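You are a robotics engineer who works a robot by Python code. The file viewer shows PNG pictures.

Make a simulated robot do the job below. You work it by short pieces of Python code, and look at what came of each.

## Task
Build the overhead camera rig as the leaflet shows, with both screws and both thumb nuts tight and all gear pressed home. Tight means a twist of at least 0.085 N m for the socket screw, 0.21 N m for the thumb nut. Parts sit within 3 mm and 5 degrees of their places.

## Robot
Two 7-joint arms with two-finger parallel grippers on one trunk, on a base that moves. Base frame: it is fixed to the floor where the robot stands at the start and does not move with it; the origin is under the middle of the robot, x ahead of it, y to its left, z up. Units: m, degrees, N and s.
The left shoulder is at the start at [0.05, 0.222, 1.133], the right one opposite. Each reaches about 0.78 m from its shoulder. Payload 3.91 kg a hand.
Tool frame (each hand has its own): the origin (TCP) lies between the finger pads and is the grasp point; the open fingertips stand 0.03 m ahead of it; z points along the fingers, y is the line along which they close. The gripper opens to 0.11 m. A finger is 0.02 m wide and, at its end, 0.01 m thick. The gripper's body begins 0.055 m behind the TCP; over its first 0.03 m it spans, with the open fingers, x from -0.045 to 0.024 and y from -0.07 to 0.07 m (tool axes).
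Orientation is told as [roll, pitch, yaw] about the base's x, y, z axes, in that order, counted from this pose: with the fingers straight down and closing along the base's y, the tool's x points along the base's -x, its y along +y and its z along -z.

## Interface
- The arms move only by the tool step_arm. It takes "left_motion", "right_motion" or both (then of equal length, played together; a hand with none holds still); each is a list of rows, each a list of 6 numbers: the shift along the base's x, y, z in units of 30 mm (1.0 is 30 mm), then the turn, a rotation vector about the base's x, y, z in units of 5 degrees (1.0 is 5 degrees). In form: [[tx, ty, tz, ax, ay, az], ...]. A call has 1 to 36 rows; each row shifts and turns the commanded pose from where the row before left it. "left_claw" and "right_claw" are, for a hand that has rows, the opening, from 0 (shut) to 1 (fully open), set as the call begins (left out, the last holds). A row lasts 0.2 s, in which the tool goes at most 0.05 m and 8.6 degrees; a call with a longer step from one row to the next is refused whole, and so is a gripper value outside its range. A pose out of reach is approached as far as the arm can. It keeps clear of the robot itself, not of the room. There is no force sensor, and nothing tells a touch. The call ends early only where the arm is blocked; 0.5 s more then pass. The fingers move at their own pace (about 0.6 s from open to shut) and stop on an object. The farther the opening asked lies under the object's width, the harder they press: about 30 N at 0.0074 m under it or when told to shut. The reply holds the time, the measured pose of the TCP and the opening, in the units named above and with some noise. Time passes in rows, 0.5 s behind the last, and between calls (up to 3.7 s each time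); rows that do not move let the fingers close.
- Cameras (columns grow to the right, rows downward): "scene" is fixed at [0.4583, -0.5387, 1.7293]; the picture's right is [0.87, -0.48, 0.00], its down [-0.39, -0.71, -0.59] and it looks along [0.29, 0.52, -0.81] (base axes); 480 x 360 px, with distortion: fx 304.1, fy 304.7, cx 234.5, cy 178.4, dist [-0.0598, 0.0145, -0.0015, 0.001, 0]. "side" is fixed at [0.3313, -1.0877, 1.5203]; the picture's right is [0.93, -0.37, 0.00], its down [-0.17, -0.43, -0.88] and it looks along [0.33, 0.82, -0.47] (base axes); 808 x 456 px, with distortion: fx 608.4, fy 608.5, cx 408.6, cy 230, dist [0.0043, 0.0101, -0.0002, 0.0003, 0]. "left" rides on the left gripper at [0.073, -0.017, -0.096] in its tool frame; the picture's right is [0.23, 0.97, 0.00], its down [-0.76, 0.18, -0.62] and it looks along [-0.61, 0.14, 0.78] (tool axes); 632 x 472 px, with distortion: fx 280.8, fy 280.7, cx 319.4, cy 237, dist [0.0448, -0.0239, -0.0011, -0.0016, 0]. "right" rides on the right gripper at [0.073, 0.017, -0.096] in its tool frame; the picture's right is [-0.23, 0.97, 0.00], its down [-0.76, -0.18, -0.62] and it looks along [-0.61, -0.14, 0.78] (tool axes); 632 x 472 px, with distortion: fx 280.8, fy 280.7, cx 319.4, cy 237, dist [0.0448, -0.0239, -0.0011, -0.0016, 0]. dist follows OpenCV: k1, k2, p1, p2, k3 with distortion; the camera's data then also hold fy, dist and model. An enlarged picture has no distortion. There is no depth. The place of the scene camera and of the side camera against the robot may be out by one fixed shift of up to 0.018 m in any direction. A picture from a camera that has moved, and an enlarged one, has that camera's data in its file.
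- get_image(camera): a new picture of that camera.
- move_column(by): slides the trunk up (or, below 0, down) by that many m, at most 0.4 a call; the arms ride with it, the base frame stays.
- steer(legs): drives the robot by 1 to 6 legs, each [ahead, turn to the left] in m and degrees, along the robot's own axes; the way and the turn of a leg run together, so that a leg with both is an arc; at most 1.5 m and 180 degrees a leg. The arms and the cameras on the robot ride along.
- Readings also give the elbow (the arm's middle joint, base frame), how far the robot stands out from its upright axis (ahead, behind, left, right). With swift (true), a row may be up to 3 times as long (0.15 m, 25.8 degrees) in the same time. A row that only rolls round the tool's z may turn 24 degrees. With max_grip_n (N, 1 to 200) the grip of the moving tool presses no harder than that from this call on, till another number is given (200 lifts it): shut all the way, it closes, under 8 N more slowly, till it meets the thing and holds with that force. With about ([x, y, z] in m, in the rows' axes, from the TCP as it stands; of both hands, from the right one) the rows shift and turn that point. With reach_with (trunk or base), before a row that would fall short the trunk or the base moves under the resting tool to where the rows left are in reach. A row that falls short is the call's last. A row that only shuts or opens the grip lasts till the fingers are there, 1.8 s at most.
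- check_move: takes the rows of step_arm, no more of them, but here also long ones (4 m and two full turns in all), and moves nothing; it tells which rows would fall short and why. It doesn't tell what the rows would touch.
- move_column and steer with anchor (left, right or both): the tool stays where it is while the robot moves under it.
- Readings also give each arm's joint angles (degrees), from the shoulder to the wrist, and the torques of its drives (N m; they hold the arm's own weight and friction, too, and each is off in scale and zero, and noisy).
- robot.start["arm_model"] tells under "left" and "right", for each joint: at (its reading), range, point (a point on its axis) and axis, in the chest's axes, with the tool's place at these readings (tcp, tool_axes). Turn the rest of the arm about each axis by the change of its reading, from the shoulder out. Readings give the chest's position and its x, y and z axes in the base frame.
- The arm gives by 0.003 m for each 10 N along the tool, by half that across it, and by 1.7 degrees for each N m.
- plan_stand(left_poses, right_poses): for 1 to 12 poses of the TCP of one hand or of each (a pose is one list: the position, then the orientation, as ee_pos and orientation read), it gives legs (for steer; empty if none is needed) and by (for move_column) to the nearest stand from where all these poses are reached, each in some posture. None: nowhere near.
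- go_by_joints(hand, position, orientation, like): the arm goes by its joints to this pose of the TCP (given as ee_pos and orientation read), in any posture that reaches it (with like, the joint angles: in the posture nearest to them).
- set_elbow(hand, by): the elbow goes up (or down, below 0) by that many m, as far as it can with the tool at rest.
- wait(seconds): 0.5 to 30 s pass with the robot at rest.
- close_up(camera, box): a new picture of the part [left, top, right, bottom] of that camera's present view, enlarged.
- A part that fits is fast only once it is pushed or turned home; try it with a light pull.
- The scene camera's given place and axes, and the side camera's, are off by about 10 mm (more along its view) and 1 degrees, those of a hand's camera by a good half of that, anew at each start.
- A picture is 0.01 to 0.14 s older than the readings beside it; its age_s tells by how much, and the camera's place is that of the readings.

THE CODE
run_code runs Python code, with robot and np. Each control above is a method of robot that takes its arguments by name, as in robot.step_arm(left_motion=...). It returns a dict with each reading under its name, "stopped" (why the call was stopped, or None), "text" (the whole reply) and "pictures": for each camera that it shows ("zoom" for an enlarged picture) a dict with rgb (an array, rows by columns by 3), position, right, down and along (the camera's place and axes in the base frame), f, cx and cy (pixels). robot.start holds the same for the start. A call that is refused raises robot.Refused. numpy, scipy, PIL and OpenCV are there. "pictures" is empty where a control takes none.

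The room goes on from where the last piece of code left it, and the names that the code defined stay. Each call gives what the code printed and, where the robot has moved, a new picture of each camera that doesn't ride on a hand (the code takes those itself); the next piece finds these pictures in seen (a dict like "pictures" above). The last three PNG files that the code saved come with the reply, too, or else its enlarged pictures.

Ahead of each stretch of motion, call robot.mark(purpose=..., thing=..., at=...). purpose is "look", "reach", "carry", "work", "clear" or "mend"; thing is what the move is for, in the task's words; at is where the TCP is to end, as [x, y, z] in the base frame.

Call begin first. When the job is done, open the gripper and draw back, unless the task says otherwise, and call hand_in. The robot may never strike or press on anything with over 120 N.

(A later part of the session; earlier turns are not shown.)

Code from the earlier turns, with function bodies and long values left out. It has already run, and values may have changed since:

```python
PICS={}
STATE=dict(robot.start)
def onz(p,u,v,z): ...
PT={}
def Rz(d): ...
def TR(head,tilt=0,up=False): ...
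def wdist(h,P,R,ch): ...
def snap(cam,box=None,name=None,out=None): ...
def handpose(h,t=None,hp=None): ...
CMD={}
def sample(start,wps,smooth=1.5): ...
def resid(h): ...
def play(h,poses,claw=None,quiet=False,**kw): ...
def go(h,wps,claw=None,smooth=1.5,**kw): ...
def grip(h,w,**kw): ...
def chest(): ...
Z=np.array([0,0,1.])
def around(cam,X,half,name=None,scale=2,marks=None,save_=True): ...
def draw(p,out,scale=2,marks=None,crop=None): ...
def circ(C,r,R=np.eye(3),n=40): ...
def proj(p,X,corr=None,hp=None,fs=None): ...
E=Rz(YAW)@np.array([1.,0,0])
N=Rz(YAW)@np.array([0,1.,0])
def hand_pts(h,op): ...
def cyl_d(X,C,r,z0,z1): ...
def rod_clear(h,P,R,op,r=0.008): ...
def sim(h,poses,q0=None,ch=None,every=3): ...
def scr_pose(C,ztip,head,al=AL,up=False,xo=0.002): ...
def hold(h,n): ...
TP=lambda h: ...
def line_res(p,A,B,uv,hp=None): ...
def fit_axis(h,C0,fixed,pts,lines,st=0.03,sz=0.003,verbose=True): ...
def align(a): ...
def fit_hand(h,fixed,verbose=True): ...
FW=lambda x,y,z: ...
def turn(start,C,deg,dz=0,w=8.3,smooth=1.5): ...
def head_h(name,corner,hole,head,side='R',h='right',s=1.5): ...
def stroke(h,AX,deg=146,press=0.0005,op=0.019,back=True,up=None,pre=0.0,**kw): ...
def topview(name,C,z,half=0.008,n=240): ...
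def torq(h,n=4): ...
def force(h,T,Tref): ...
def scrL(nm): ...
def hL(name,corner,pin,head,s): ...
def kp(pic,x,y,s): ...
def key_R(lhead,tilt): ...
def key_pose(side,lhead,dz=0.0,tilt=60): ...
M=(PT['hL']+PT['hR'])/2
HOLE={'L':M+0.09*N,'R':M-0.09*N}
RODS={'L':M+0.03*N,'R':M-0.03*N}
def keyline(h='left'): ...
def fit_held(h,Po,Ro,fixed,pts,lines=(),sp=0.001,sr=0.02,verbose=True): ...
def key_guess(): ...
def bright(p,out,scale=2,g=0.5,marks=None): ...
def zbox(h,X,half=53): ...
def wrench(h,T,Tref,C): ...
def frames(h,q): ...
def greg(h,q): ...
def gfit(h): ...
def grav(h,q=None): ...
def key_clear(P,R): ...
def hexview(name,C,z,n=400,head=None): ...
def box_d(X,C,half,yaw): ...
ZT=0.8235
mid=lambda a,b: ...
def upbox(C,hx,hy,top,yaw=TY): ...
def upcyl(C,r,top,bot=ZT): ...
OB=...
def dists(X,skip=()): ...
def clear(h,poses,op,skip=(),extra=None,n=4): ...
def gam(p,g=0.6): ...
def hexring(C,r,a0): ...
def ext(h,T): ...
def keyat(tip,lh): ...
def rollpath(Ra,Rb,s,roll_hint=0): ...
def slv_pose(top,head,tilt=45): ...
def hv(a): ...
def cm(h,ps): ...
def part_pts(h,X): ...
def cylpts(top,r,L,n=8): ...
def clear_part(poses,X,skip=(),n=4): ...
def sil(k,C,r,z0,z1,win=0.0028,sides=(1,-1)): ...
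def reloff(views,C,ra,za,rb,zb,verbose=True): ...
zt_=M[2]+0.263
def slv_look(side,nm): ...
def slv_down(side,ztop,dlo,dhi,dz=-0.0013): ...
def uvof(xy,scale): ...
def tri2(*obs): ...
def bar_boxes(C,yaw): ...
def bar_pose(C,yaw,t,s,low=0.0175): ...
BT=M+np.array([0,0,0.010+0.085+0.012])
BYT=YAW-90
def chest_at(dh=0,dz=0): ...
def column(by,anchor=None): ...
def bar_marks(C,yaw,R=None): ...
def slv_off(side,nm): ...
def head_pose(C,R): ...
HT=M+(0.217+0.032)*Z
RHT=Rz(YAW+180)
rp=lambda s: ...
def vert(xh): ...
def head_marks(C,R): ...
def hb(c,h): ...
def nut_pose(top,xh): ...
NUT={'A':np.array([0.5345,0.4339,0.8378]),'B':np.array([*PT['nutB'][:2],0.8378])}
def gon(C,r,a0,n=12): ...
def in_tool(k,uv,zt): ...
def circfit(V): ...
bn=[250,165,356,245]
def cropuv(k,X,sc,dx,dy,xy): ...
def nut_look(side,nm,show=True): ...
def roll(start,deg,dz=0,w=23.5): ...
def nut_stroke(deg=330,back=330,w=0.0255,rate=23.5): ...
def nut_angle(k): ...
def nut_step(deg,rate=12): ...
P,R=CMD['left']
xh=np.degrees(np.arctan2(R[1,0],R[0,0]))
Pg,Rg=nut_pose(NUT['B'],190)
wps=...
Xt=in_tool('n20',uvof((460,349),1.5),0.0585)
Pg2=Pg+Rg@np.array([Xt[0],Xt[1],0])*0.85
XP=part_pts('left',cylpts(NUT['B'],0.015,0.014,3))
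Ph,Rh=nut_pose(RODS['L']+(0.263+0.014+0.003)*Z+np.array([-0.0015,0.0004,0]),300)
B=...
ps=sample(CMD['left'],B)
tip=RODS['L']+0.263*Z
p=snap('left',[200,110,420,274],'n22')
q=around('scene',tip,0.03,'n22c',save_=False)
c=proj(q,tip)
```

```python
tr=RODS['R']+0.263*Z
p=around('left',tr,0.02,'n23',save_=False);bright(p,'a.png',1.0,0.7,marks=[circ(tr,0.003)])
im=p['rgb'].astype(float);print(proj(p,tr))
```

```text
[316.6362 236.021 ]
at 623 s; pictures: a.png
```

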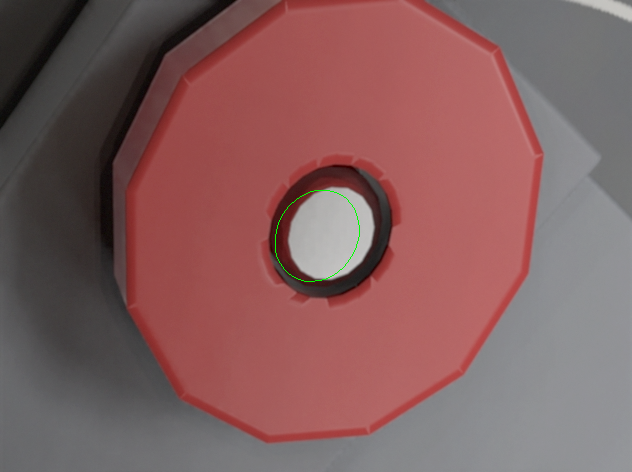

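```python
dS=np.array([0.0002,-0.0001,0])
C,a=fit_axis('left',tip+0.017*Z,[('n23',tr+dS,uvof((331,233),1))],[('n22s',0,cropuv('n22s',tip,5,120,90,(596,233))),('n22c',0,cropuv('n22c',tip,6,90,70,(524,268))),('n22',0,uvof((594,588),2))],[],st=0.005)
Ph_,Rh_=handpose('left');print('nut in tool',Rh_.T@(C-Ph_)*1000,'nut-tip',(C-tip-dS)*1000)
P,R=CMD['left'];d=tip+dS-C;d[2]=0;PN=P+d-(C[2]-tip[2]-0.014)*Z
assert np.linalg.norm(d)<0.0015
play('left',[(P+d,R)]+[(PN-k*0.001*Z,R) for k in (-1,0.5,2,4,6,8,9)])
force('left',ext('left',STATE['left_joint torques']),0);nut_look('L','n24')
```

```text
part d(E,N,Z) mm [ 0.23  0.76 -0.26] sd [0.15 0.34 0.28] lean deg [0. 0.] sd [0.29 0.29] hand-cmd [ 2.01  0.34 -1.96] res [-0.   0.1 -0.4 -0.7 -0.   0.7 -0.2 -0.2]
nut in tool [-0.279   0.2733 17.3081] nut-tip [-0.0639  0.881  16.7358]
t624.6 n8 left [0.7191, 0.1437, 1.1165] res [ 1.3  0.2 -2.2] [-0.22 -0.01  0.2 ] op 29.5 q [6, 131, -24, 95, 131, -74, 155] tq [4.99, 9.95, 3.23, -2.54, -0.04, -0.36, 0.03] elb [0.48 0.29 1.37] cz 1.1811
force of the hand [-1.4  1.3  0.4]
at 625 s; pictures: scene, side, n24.png
```

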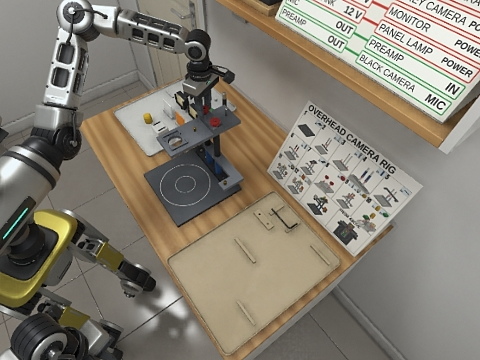

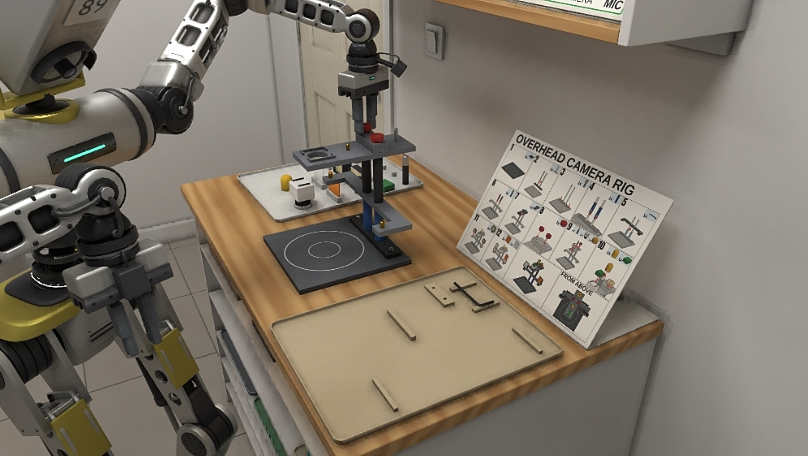

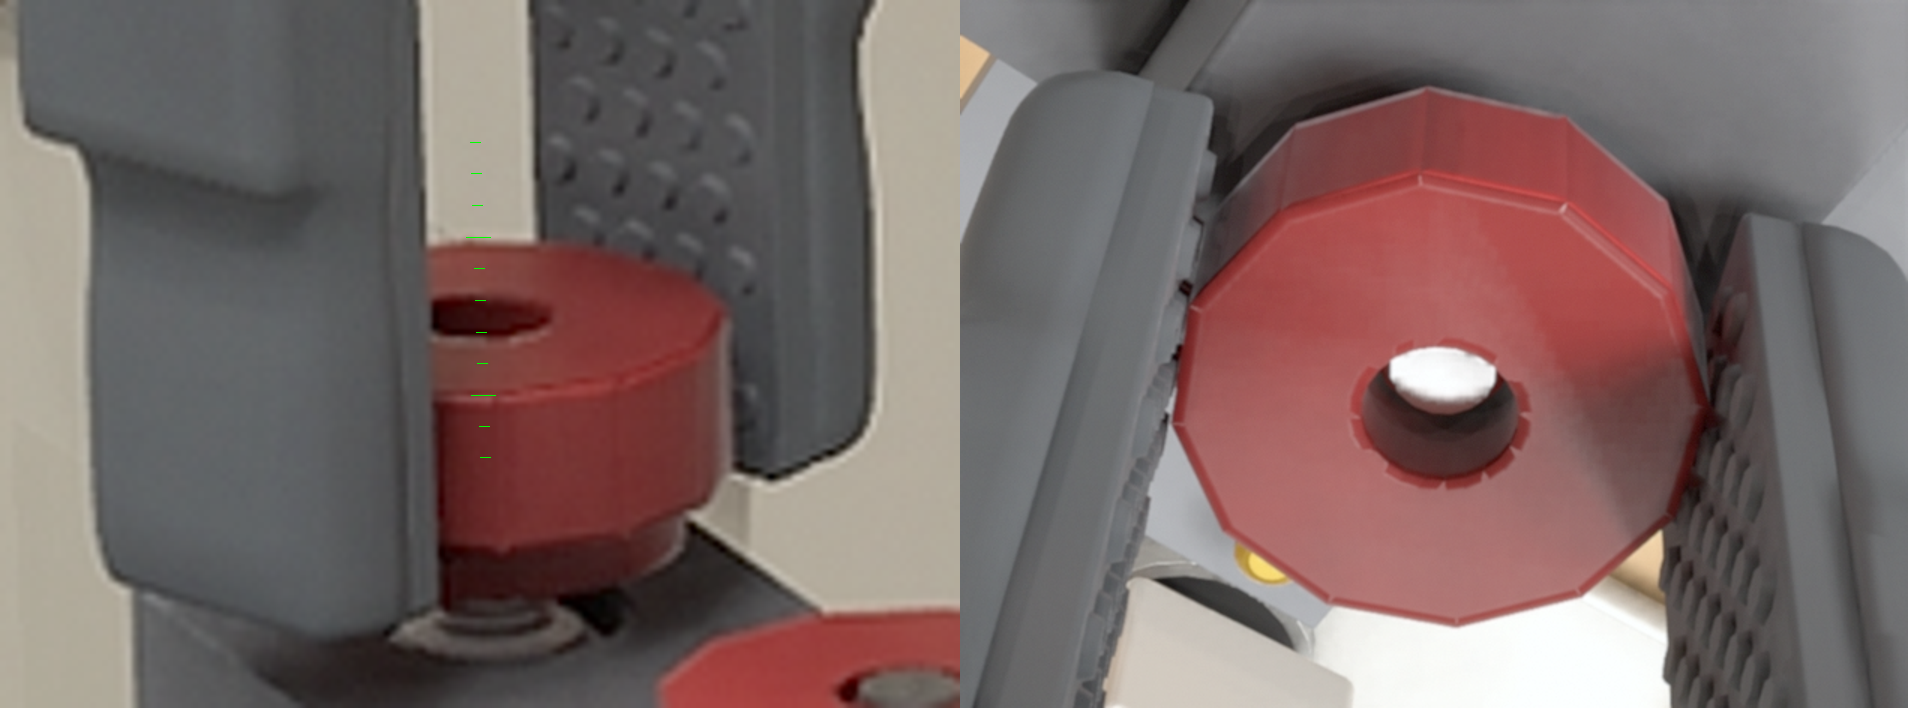

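```python
robot.mark(purpose='work',thing='second thumb nut (screw down)',at=list(CMD['left'][0]-0.004*Z))
P,R=CMD['left'];play('left',roll((P+0.0002*np.array([0.95,-0.32,0]),R),-320,-0.0012))
nut_look('L','n25')
play('left',hold('left',1)+roll(CMD['left'],330,0.0012),claw=0.039,quiet=True,max_grip_n=200)
nut_look('L','n26')
```

```text
t628.1 n15 left [0.7192, 0.1436, 1.1151] res [ 1.2  0.2 -2.4] [0.03 0.09 0.4 ] op 29.5 q [30, 101, -16, 95, 101, -104, -151] tq [5.21, 9.48, 5.01, -0.81, -0.16, 0.05, -0.07] elb [0.52 0.34 1.23] cz 1.1794
at 632 s; pictures: scene, side, n25.png, n26.png
```

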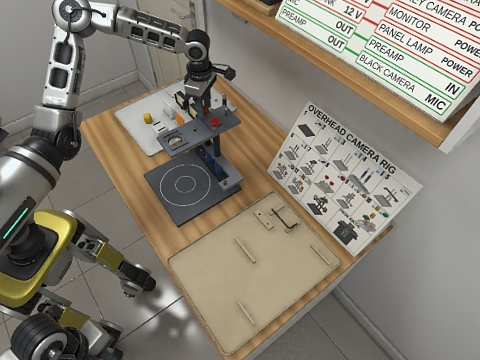

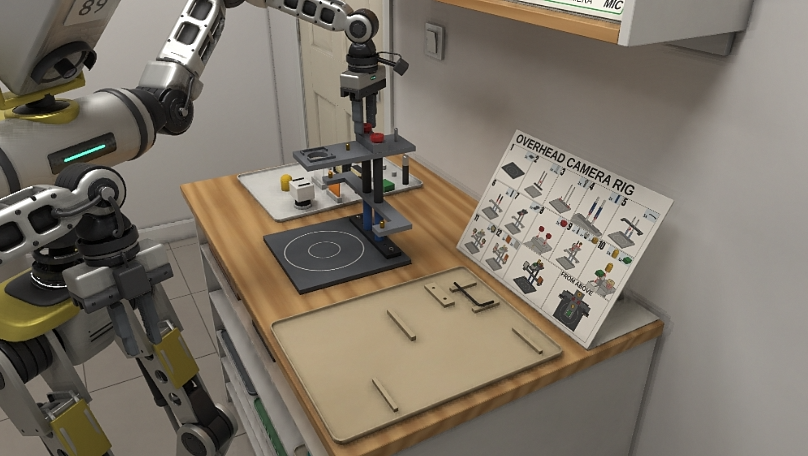

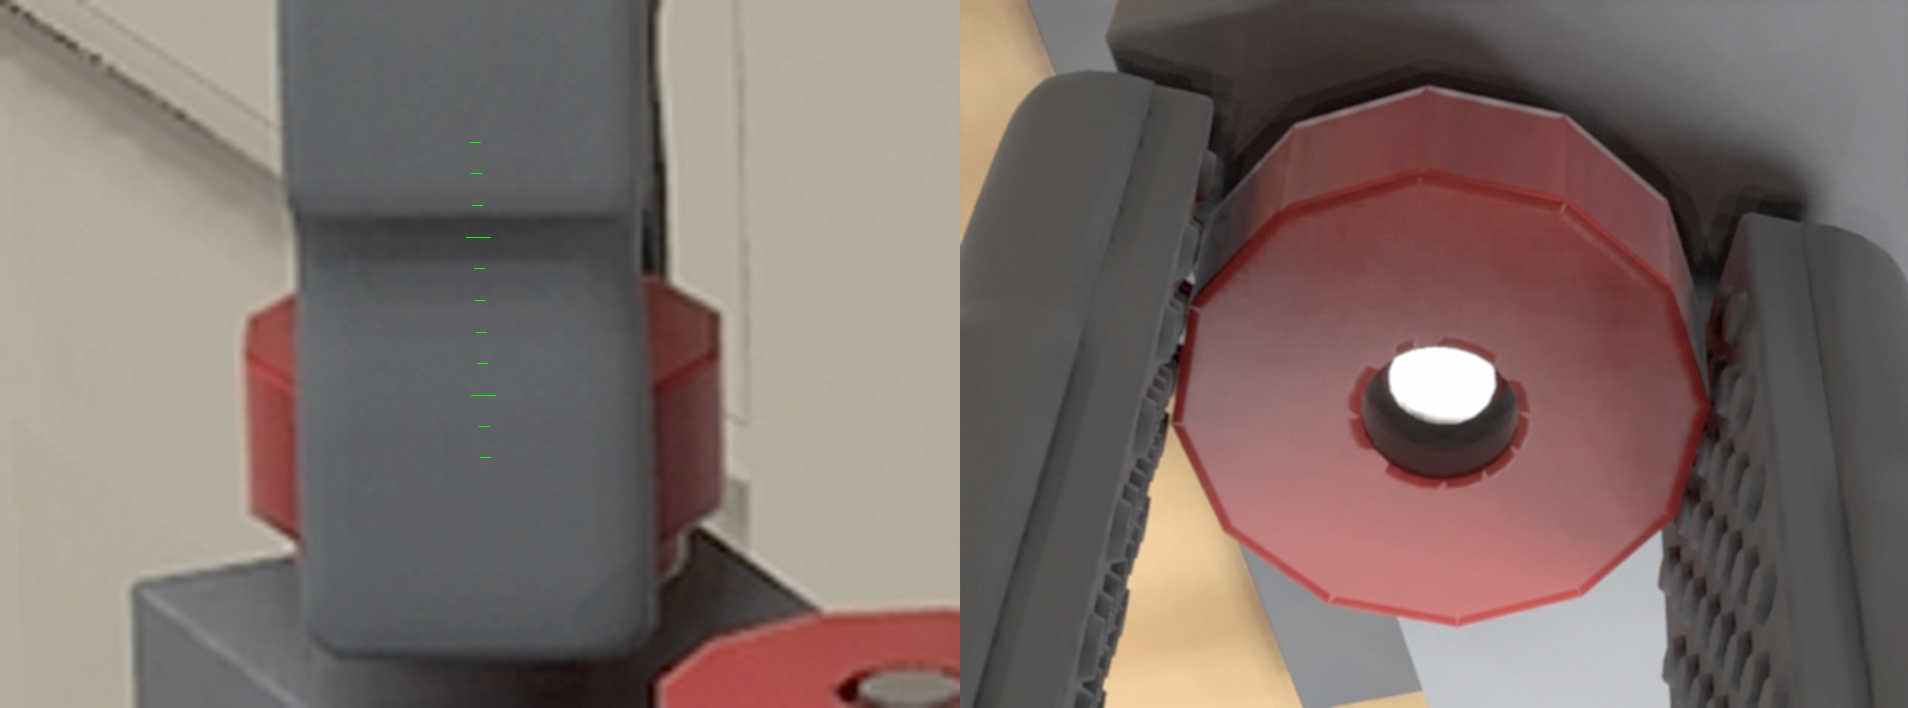

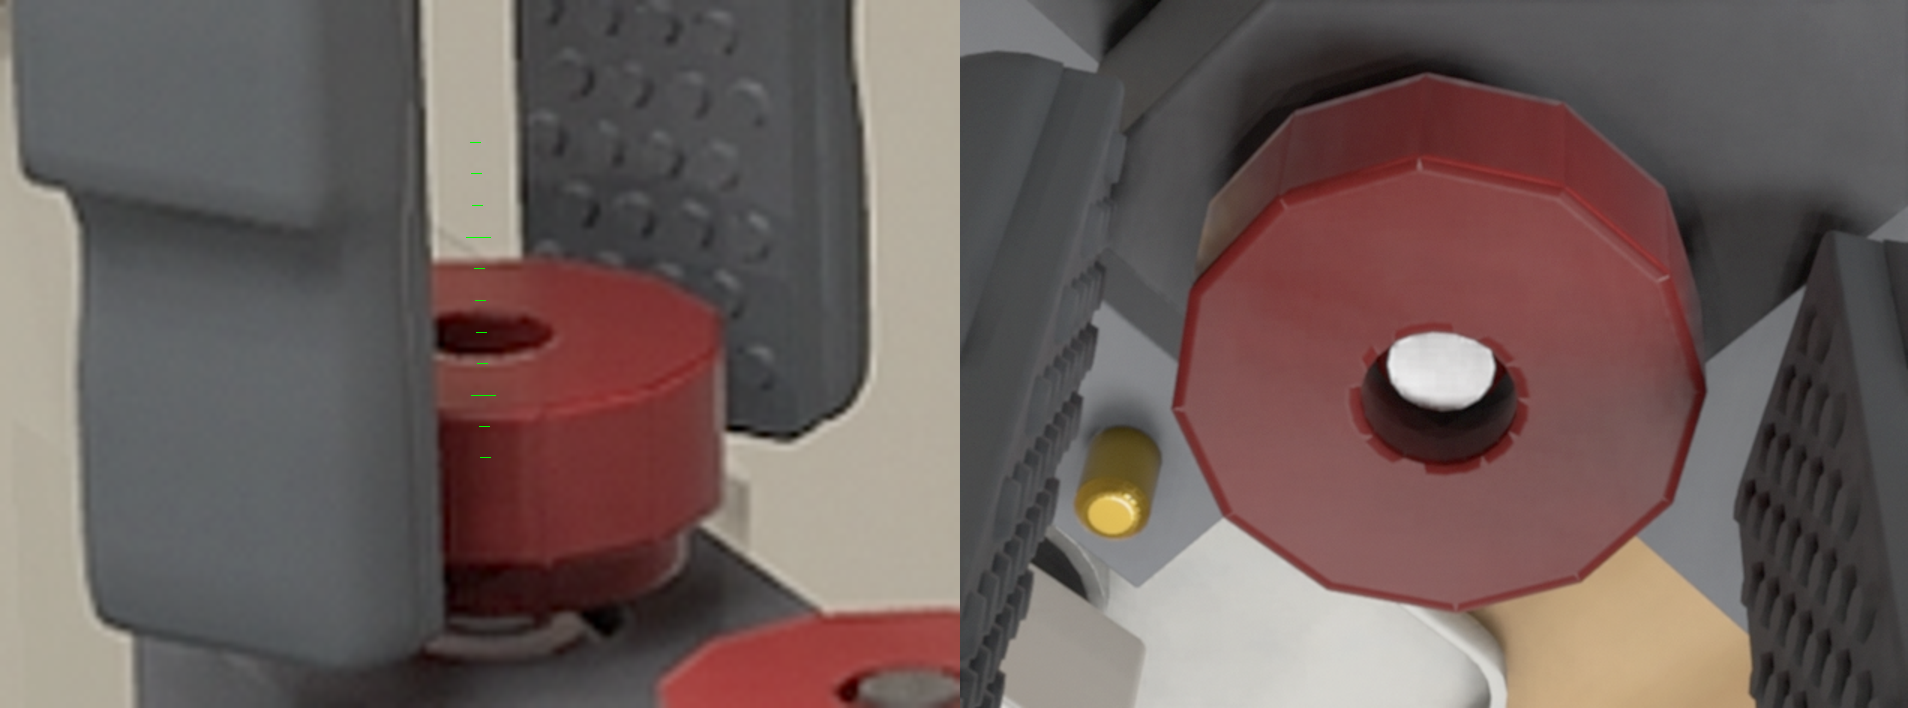

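```python
nut_stroke(back=0);nut_stroke();nut_stroke()
play('left',hold('left',1)+roll(CMD['left'],300),claw=0.039,quiet=True)
nut_look('L','n27')
```

```text
t636.1 n17 left [0.7187, 0.1425, 1.1162] res [ 0.7 -0.9 -1.3] [-0.06  0.13  0.1 ] op 28.7 q [28, 102, -14, 95, 102, -103, -151] tq [4.93, 9.52, 5.34, -0.94, -0.13, -0.02, -0.03] elb [0.52 0.34 1.24] cz 1.1773
t644.1 n17 left [0.7195, 0.1434, 1.1145] res [ 1.5 -0.  -1.9] [0.03 0.09 0.1 ] op 28.3 q [30, 102, -17, 95, 102, -103, -151] tq [5.32, 9.17, 5.01, -1.08, -0.05, -0.1, -0.05] elb [0.52 0.34 1.24] cz 1.1812
t652.1 n17 left [0.7191, 0.1434, 1.1138] res [ 1.1 -0.  -1.4] [ 0.12 -0.26  0.1 ] op 28.2 q [32, 100, -17, 96, 100, -104, -150] tq [5.25, 8.95, 4.96, -0.72, 0.13, 0.06, -0.04] elb [0.52 0.34 1.23] cz 1.1805
at 656 s; pictures: scene, side, n27.png
```

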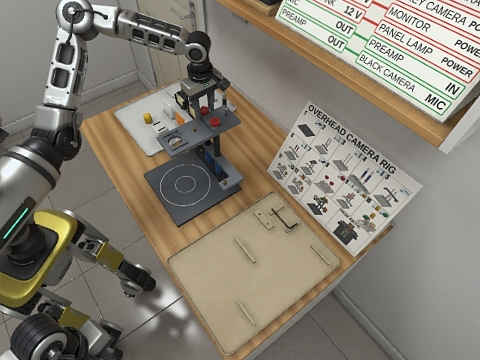

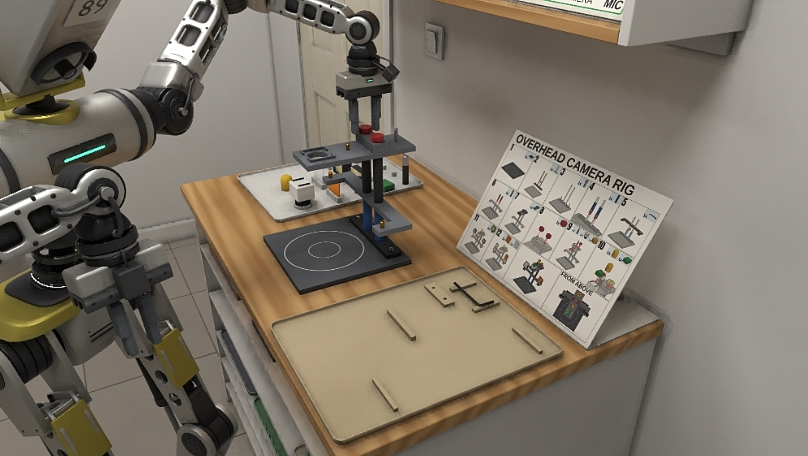

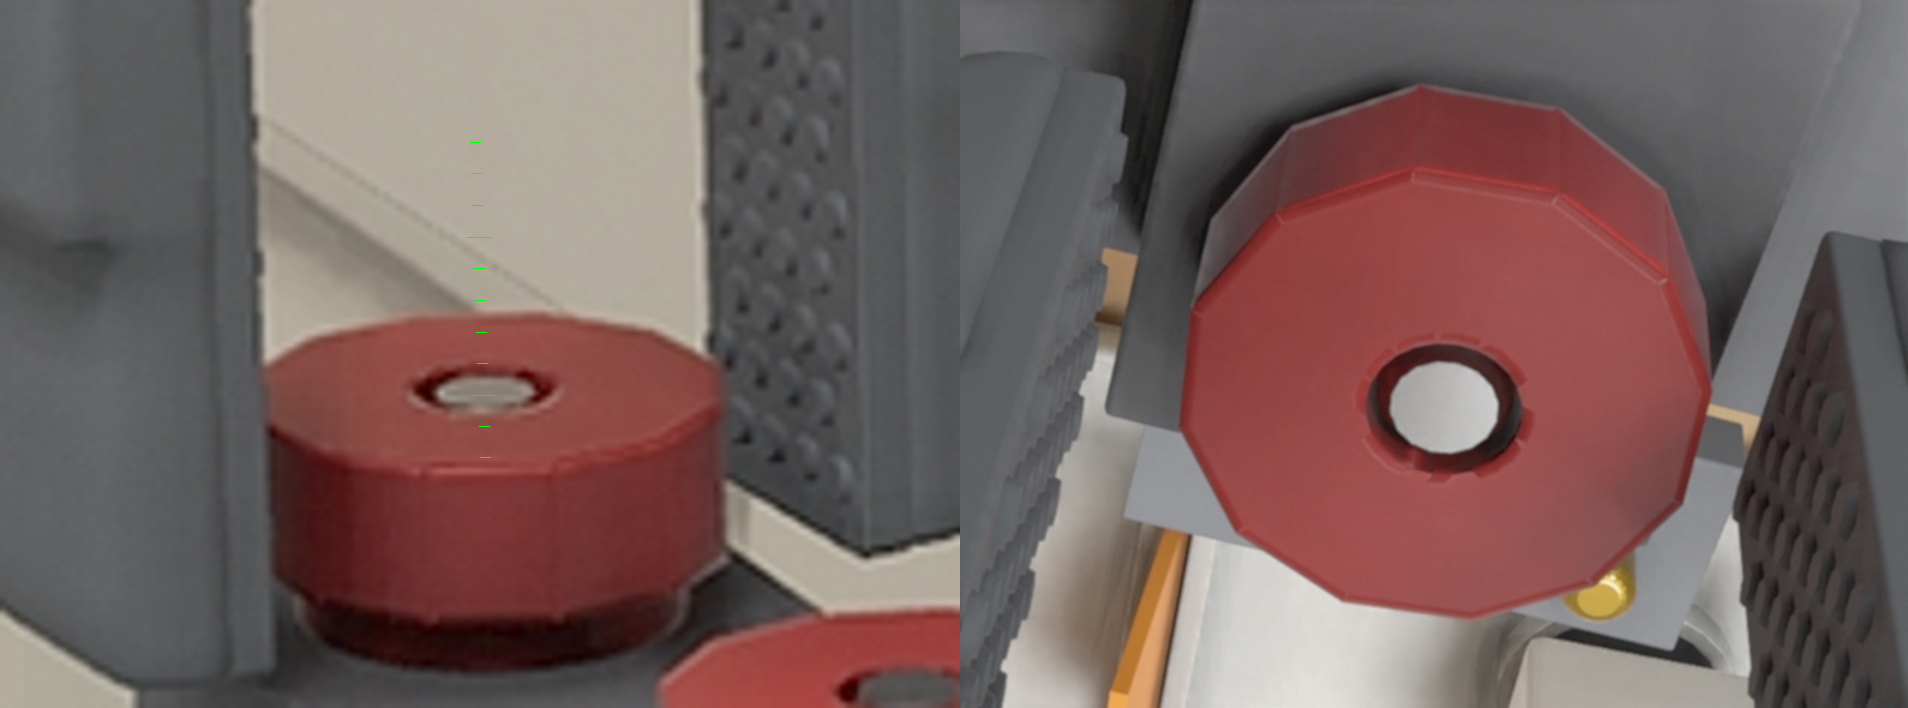

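```python
def nut_tight(deg,first=False,dz=0):
    ps=(hold('left',2) if first else [])+roll(CMD['left'],-(deg-5.8),dz,14 if first else 9);P,R=ps[-1]
    play('left',ps+[(P,Rz(-a)@R) for a in (2.5,4.2,5,5.5,5.8)],claw=0.0)
    snap('left',bn,'nx');print('nut in hand',nut_angle('nx')[0]);return -STATE['left_joint torques'][6]
robot.mark(purpose='work',thing='second thumb nut (tighten)',at=list(CMD['left'][0]))
print(nut_angle('n27'))
tq=nut_tight(180,True,-0.0004)
for i in range(2):
    if tq>=0.33: break
    tq=nut_tight(float(np.clip((0.36-tq)/0.0022,15,45)))
print(np.degrees(np.arctan2(CMD['left'][1][1,0],CMD['left'][1][0,0])))
```

```text
(np.float64(10.2), np.float64(0.2))
t660.5 n21 left [0.72, 0.1429, 1.1117] res [ 2.  -0.5 -3.1] [-0.16 -0.23  0.5 ] op 27.7 q [23, 108, -16, 96, 108, -95, -32] tq [4.86, 10.07, 5.17, -2.1, -0.58, -0.36, -0.27] elb [0.51 0.34 1.27] cz 1.1796
nut in hand 29.6
t662.6 n10 left [0.7192, 0.1431, 1.1124] res [ 1.2 -0.3 -2.4] [-0.04  0.14  0.71] op 27.7 q [25, 106, -16, 95, 105, -98, -72] tq [5.11, 9.87, 4.74, -1.64, -0.57, -0.25, -0.35] elb [0.51 0.34 1.25] cz 1.1794
nut in hand 28.3
59.09090909090908
at 663 s; pictures: scene, side, 750_zoom.png, 752_zoom.png
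```

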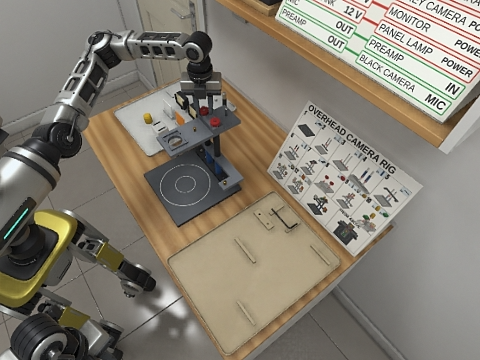

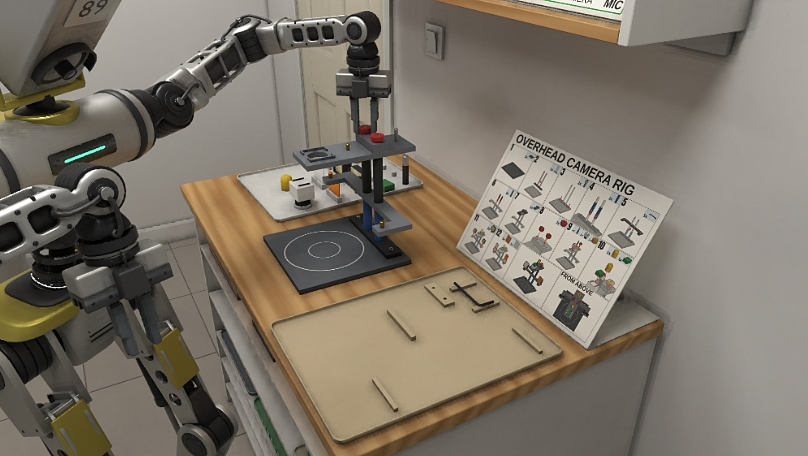

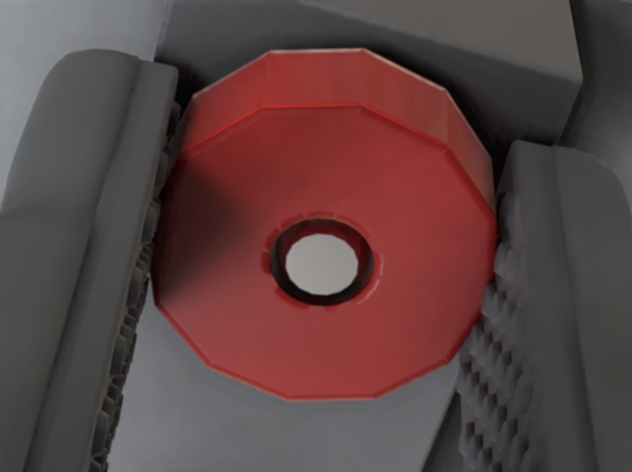

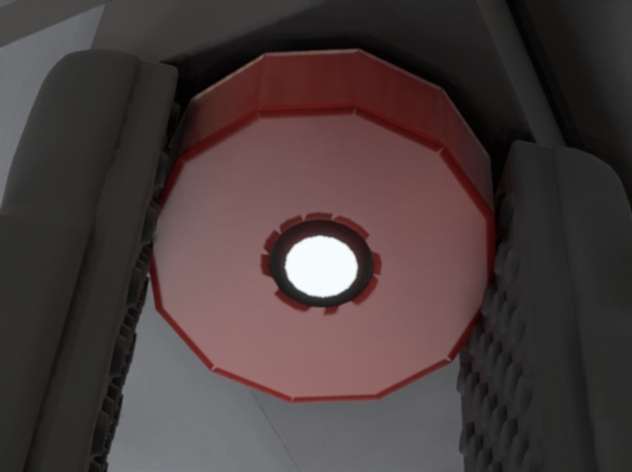

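```python
OB['nutL']=upcyl(RODS['L'],0.015,zt_+0.001)
q=snap('side',[540,235,660,303],'lf1');bright(q,'a.png',2,0.9)
q=snap('side',[455,212,575,280],'lf2');bright(q,'b.png',2,0.9)
q=snap('side',[520,270,640,338],'lf3');bright(q,'c.png',2,0.9)
```

```text
at 663 s; pictures: a.png, b.png, c.png
```

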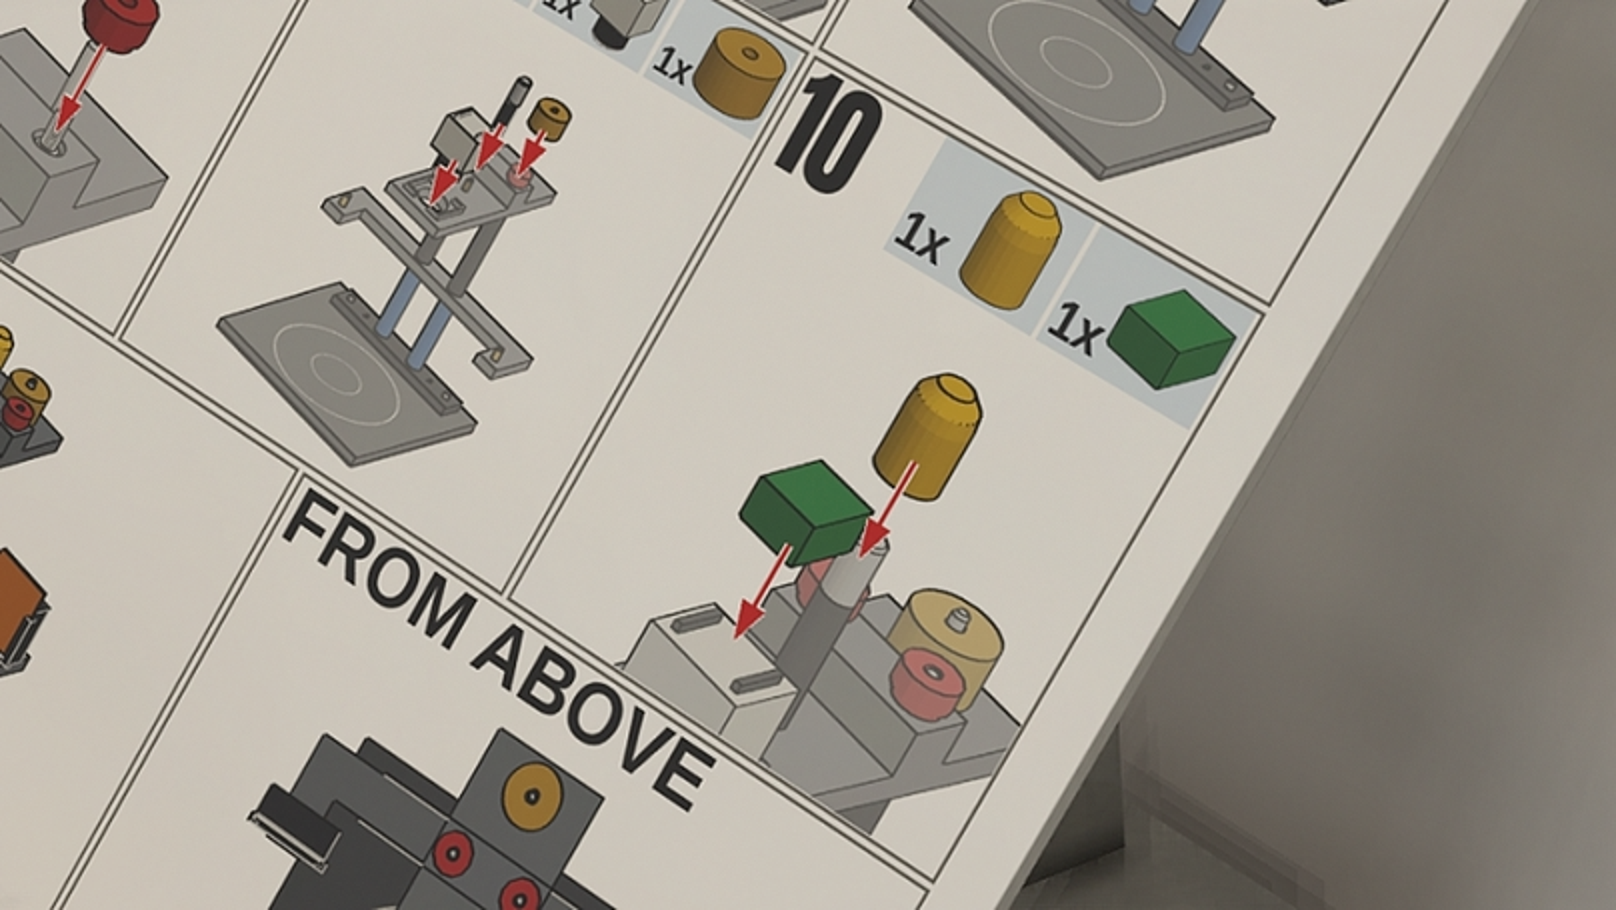

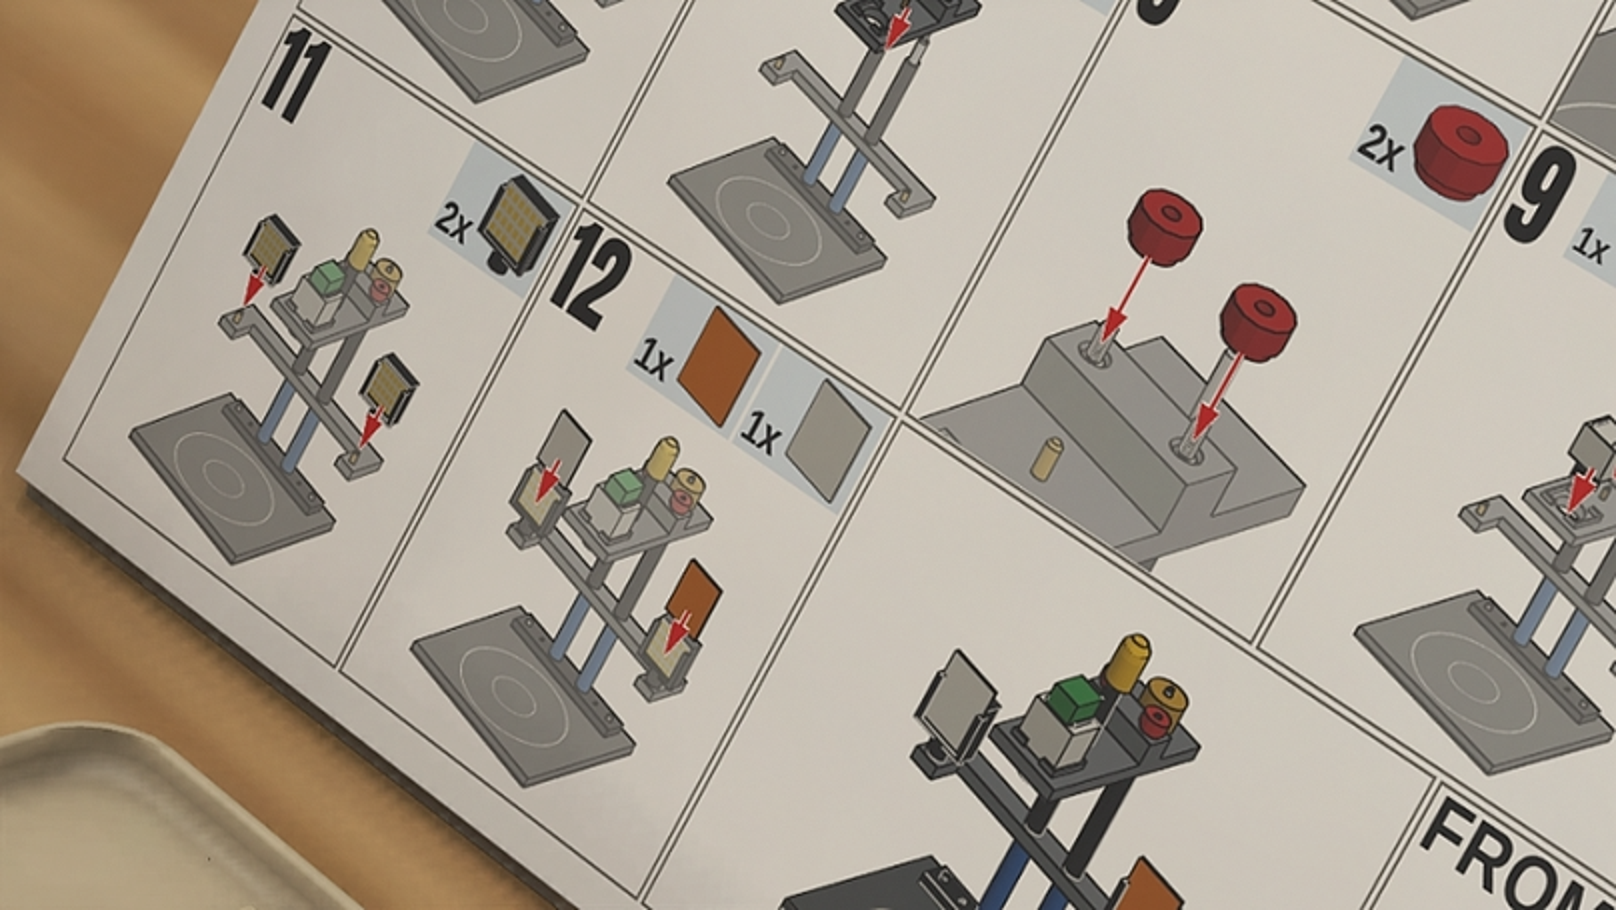

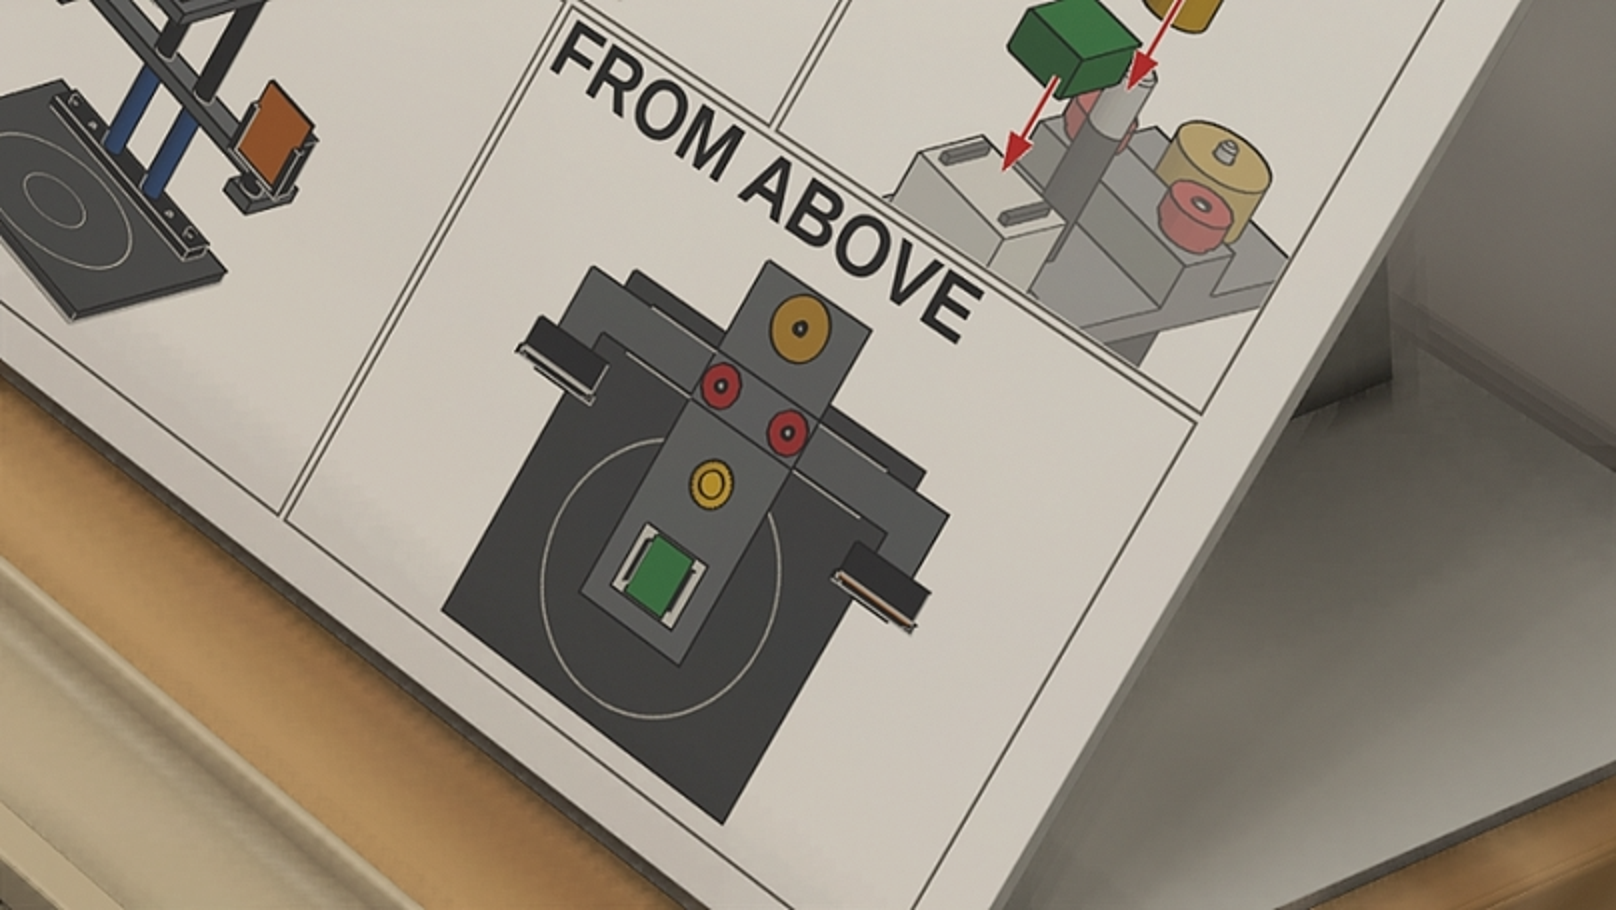

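```python
p=PICS['wtz'];WT=PT['wt'].copy();bright(p,'a.png',1.5,0.7,marks=[circ(WT,0.022),circ(WT*[1,1,0]+ZT*Z,0.022),circ(WT,0.0045)])
def gpose(G,head,t,g,up): R=TR(head,t,up);return np.array(G)-g*R[:,2],R
def mind(h,pose,op,skip=()):
    d=dists(hand_pts(h,op)@pose[1].T+pose[0],skip);k=min(d,key=d.get);return k,round(d[k]*1000,1)
ch=chest_at(0,1.134-STATE['chest position'][2])
for t in(45,50,55,60):
    for hd in(20,28,35,43,55,65):
        ps=gpose([WT[0],WT[1],0.838],hd,t,0.021,True);print(t,hd,round(wdist('left',*ps,ch),3),mind('left',ps,0.056,('wt','table')),mind('left',ps,0.056,[k for k in OB if k!='table'])[1],end=' | ')
    print()
```

```text
45 20 0.59 ('lampA', np.float64(6.5)) 0.7 | 45 28 0.582 ('lampA', np.float64(10.0)) 0.7 | 45 35 0.578 ('lampA', np.float64(3.8)) 0.7 | 45 43 0.576 ('lampA', np.float64(-3.1)) 0.7 | 45 55 0.58 ('lampA', np.float64(-2.9)) 0.7 | 45 65 0.59 ('lampA', np.float64(-2.1)) 0.7 | 
50 20 0.583 ('lampA', np.float64(3.2)) 0.7 | 50 28 0.574 ('lampA', np.float64(1.5)) 0.7 | 50 35 0.569 ('lampA', np.float64(-0.6)) 0.7 | 50 43 0.568 ('lampA', np.float64(-9.9)) 0.7 | 50 55 0.573 ('lampA', np.float64(-9.8)) 0.7 | 50 65 0.583 ('lampA', np.float64(-7.4)) 0.7 | 
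55 20 0.578 ('lampA', np.float64(0.2)) 0.7 | 55 28 0.568 ('lampA', np.float64(-5.2)) 0.7 | 55 35 0.563 ('lampA', np.float64(-3.3)) 0.7 | 55 43 0.561 ('lampA', np.float64(-16.4)) 0.7 | 55 55 0.567 ('lampA', np.float64(-16.4)) 0.7 | 55 65 0.578 ('lampA', np.float64(-12.0)) 0.7 | 
60 20 0.574 ('lampA', np.float64(-1.1)) 0.9 | 60 28 0.564 ('lampA', np.float64(-12.5)) 0.9 | 60 35 0.559 ('lampA', np.float64(-10.9)) 0.9 | 60 43 0.557 ('lampA', np.float64(-16.7)) 0.9 | 60 55 0.563 ('lampA', np.float64(-17.3)) 0.9 | 60 65 0.575 ('lampA', np.float64(-13.5)) 0.9 |
at 663 s; pictures: a.png
```

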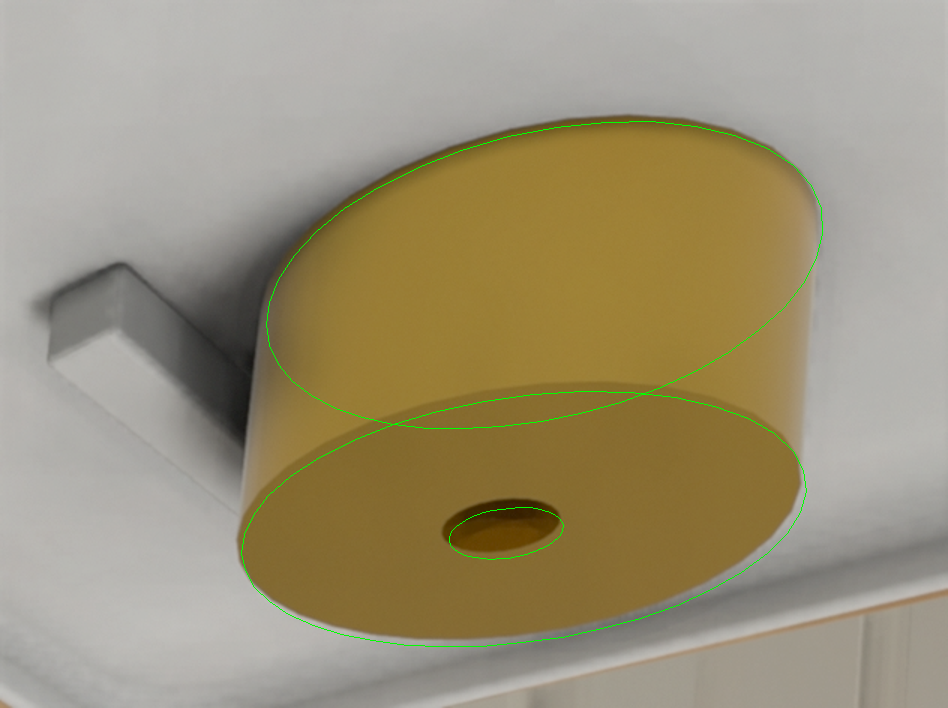

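```python
LA={}
for k,s,c,h in(('FL',(1146,175),(1101,323),(583,863)),('BL',(1221,160),(1175,289),(425,887)),('BR',(1338,243),(1314,420),(152,708)),('FR',(1258,262),(1243,456),(323,662))):
    LA[k],e=tri2(('h2s',s,2),('h2c',c,3),('b1l',h,2));print(k,np.round(LA[k],4),round(e*1000,1))
LAC=sum(LA.values())/4;d=LA['FL']-LA['FR']+LA['BL']-LA['BR'];LAY=np.degrees(np.arctan2(d[1],d[0]))-90;print(LAC,LAY)
for k in LA: print(k,np.round(Rz(-LAY)@(LA[k]-LAC)*1000,1))
print('strip',[np.round(onz(PICS['wtz'],*uvof(v,1.5),0.8315),4) for v in((48,362),(122,330))],[np.round(onz(PICS['wtz'],*uvof(v,1.5),ZT),4) for v in((52,295),(124,263))])
print('wt',tri2(('wtz',(501,525),1.5),('h2s',(1404,159),2),('b1l',(228,875),2)))
q=around('side',LAC-0.03*Z,0.05,'la_s',save_=False);bright(q,'a.png',2,0.6)
q=around('scene',LAC-0.03*Z,0.05,'la_c',save_=False);bright(q,'b.png',3,0.6)
```

```text
FL [0.7415 0.5138 0.892 ] 0.4
BL [0.7615 0.5174 0.8918] 0.6
BR [0.7728 0.4579 0.8908] 0.3
FR [0.7527 0.4546 0.8906] 0.9
[0.7571 0.4859 0.8913] 10.746076922204608
FL [-10.2  30.3   0.7]
BL [10.2 30.1  0.5]
BR [ 10.2 -30.5  -0.5]
FR [-10.2 -29.9  -0.7]
strip [array([0.8699, 0.5888, 0.8315]), array([0.8621, 0.5875, 0.8315])] [array([0.8707, 0.5896, 0.8235]), array([0.8632, 0.5886, 0.8235])]
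wt (array([0.8334, 0.6077, 0.8495]), np.float64(0.0013545676281591496))
at 663 s; pictures: a.png, b.png
```

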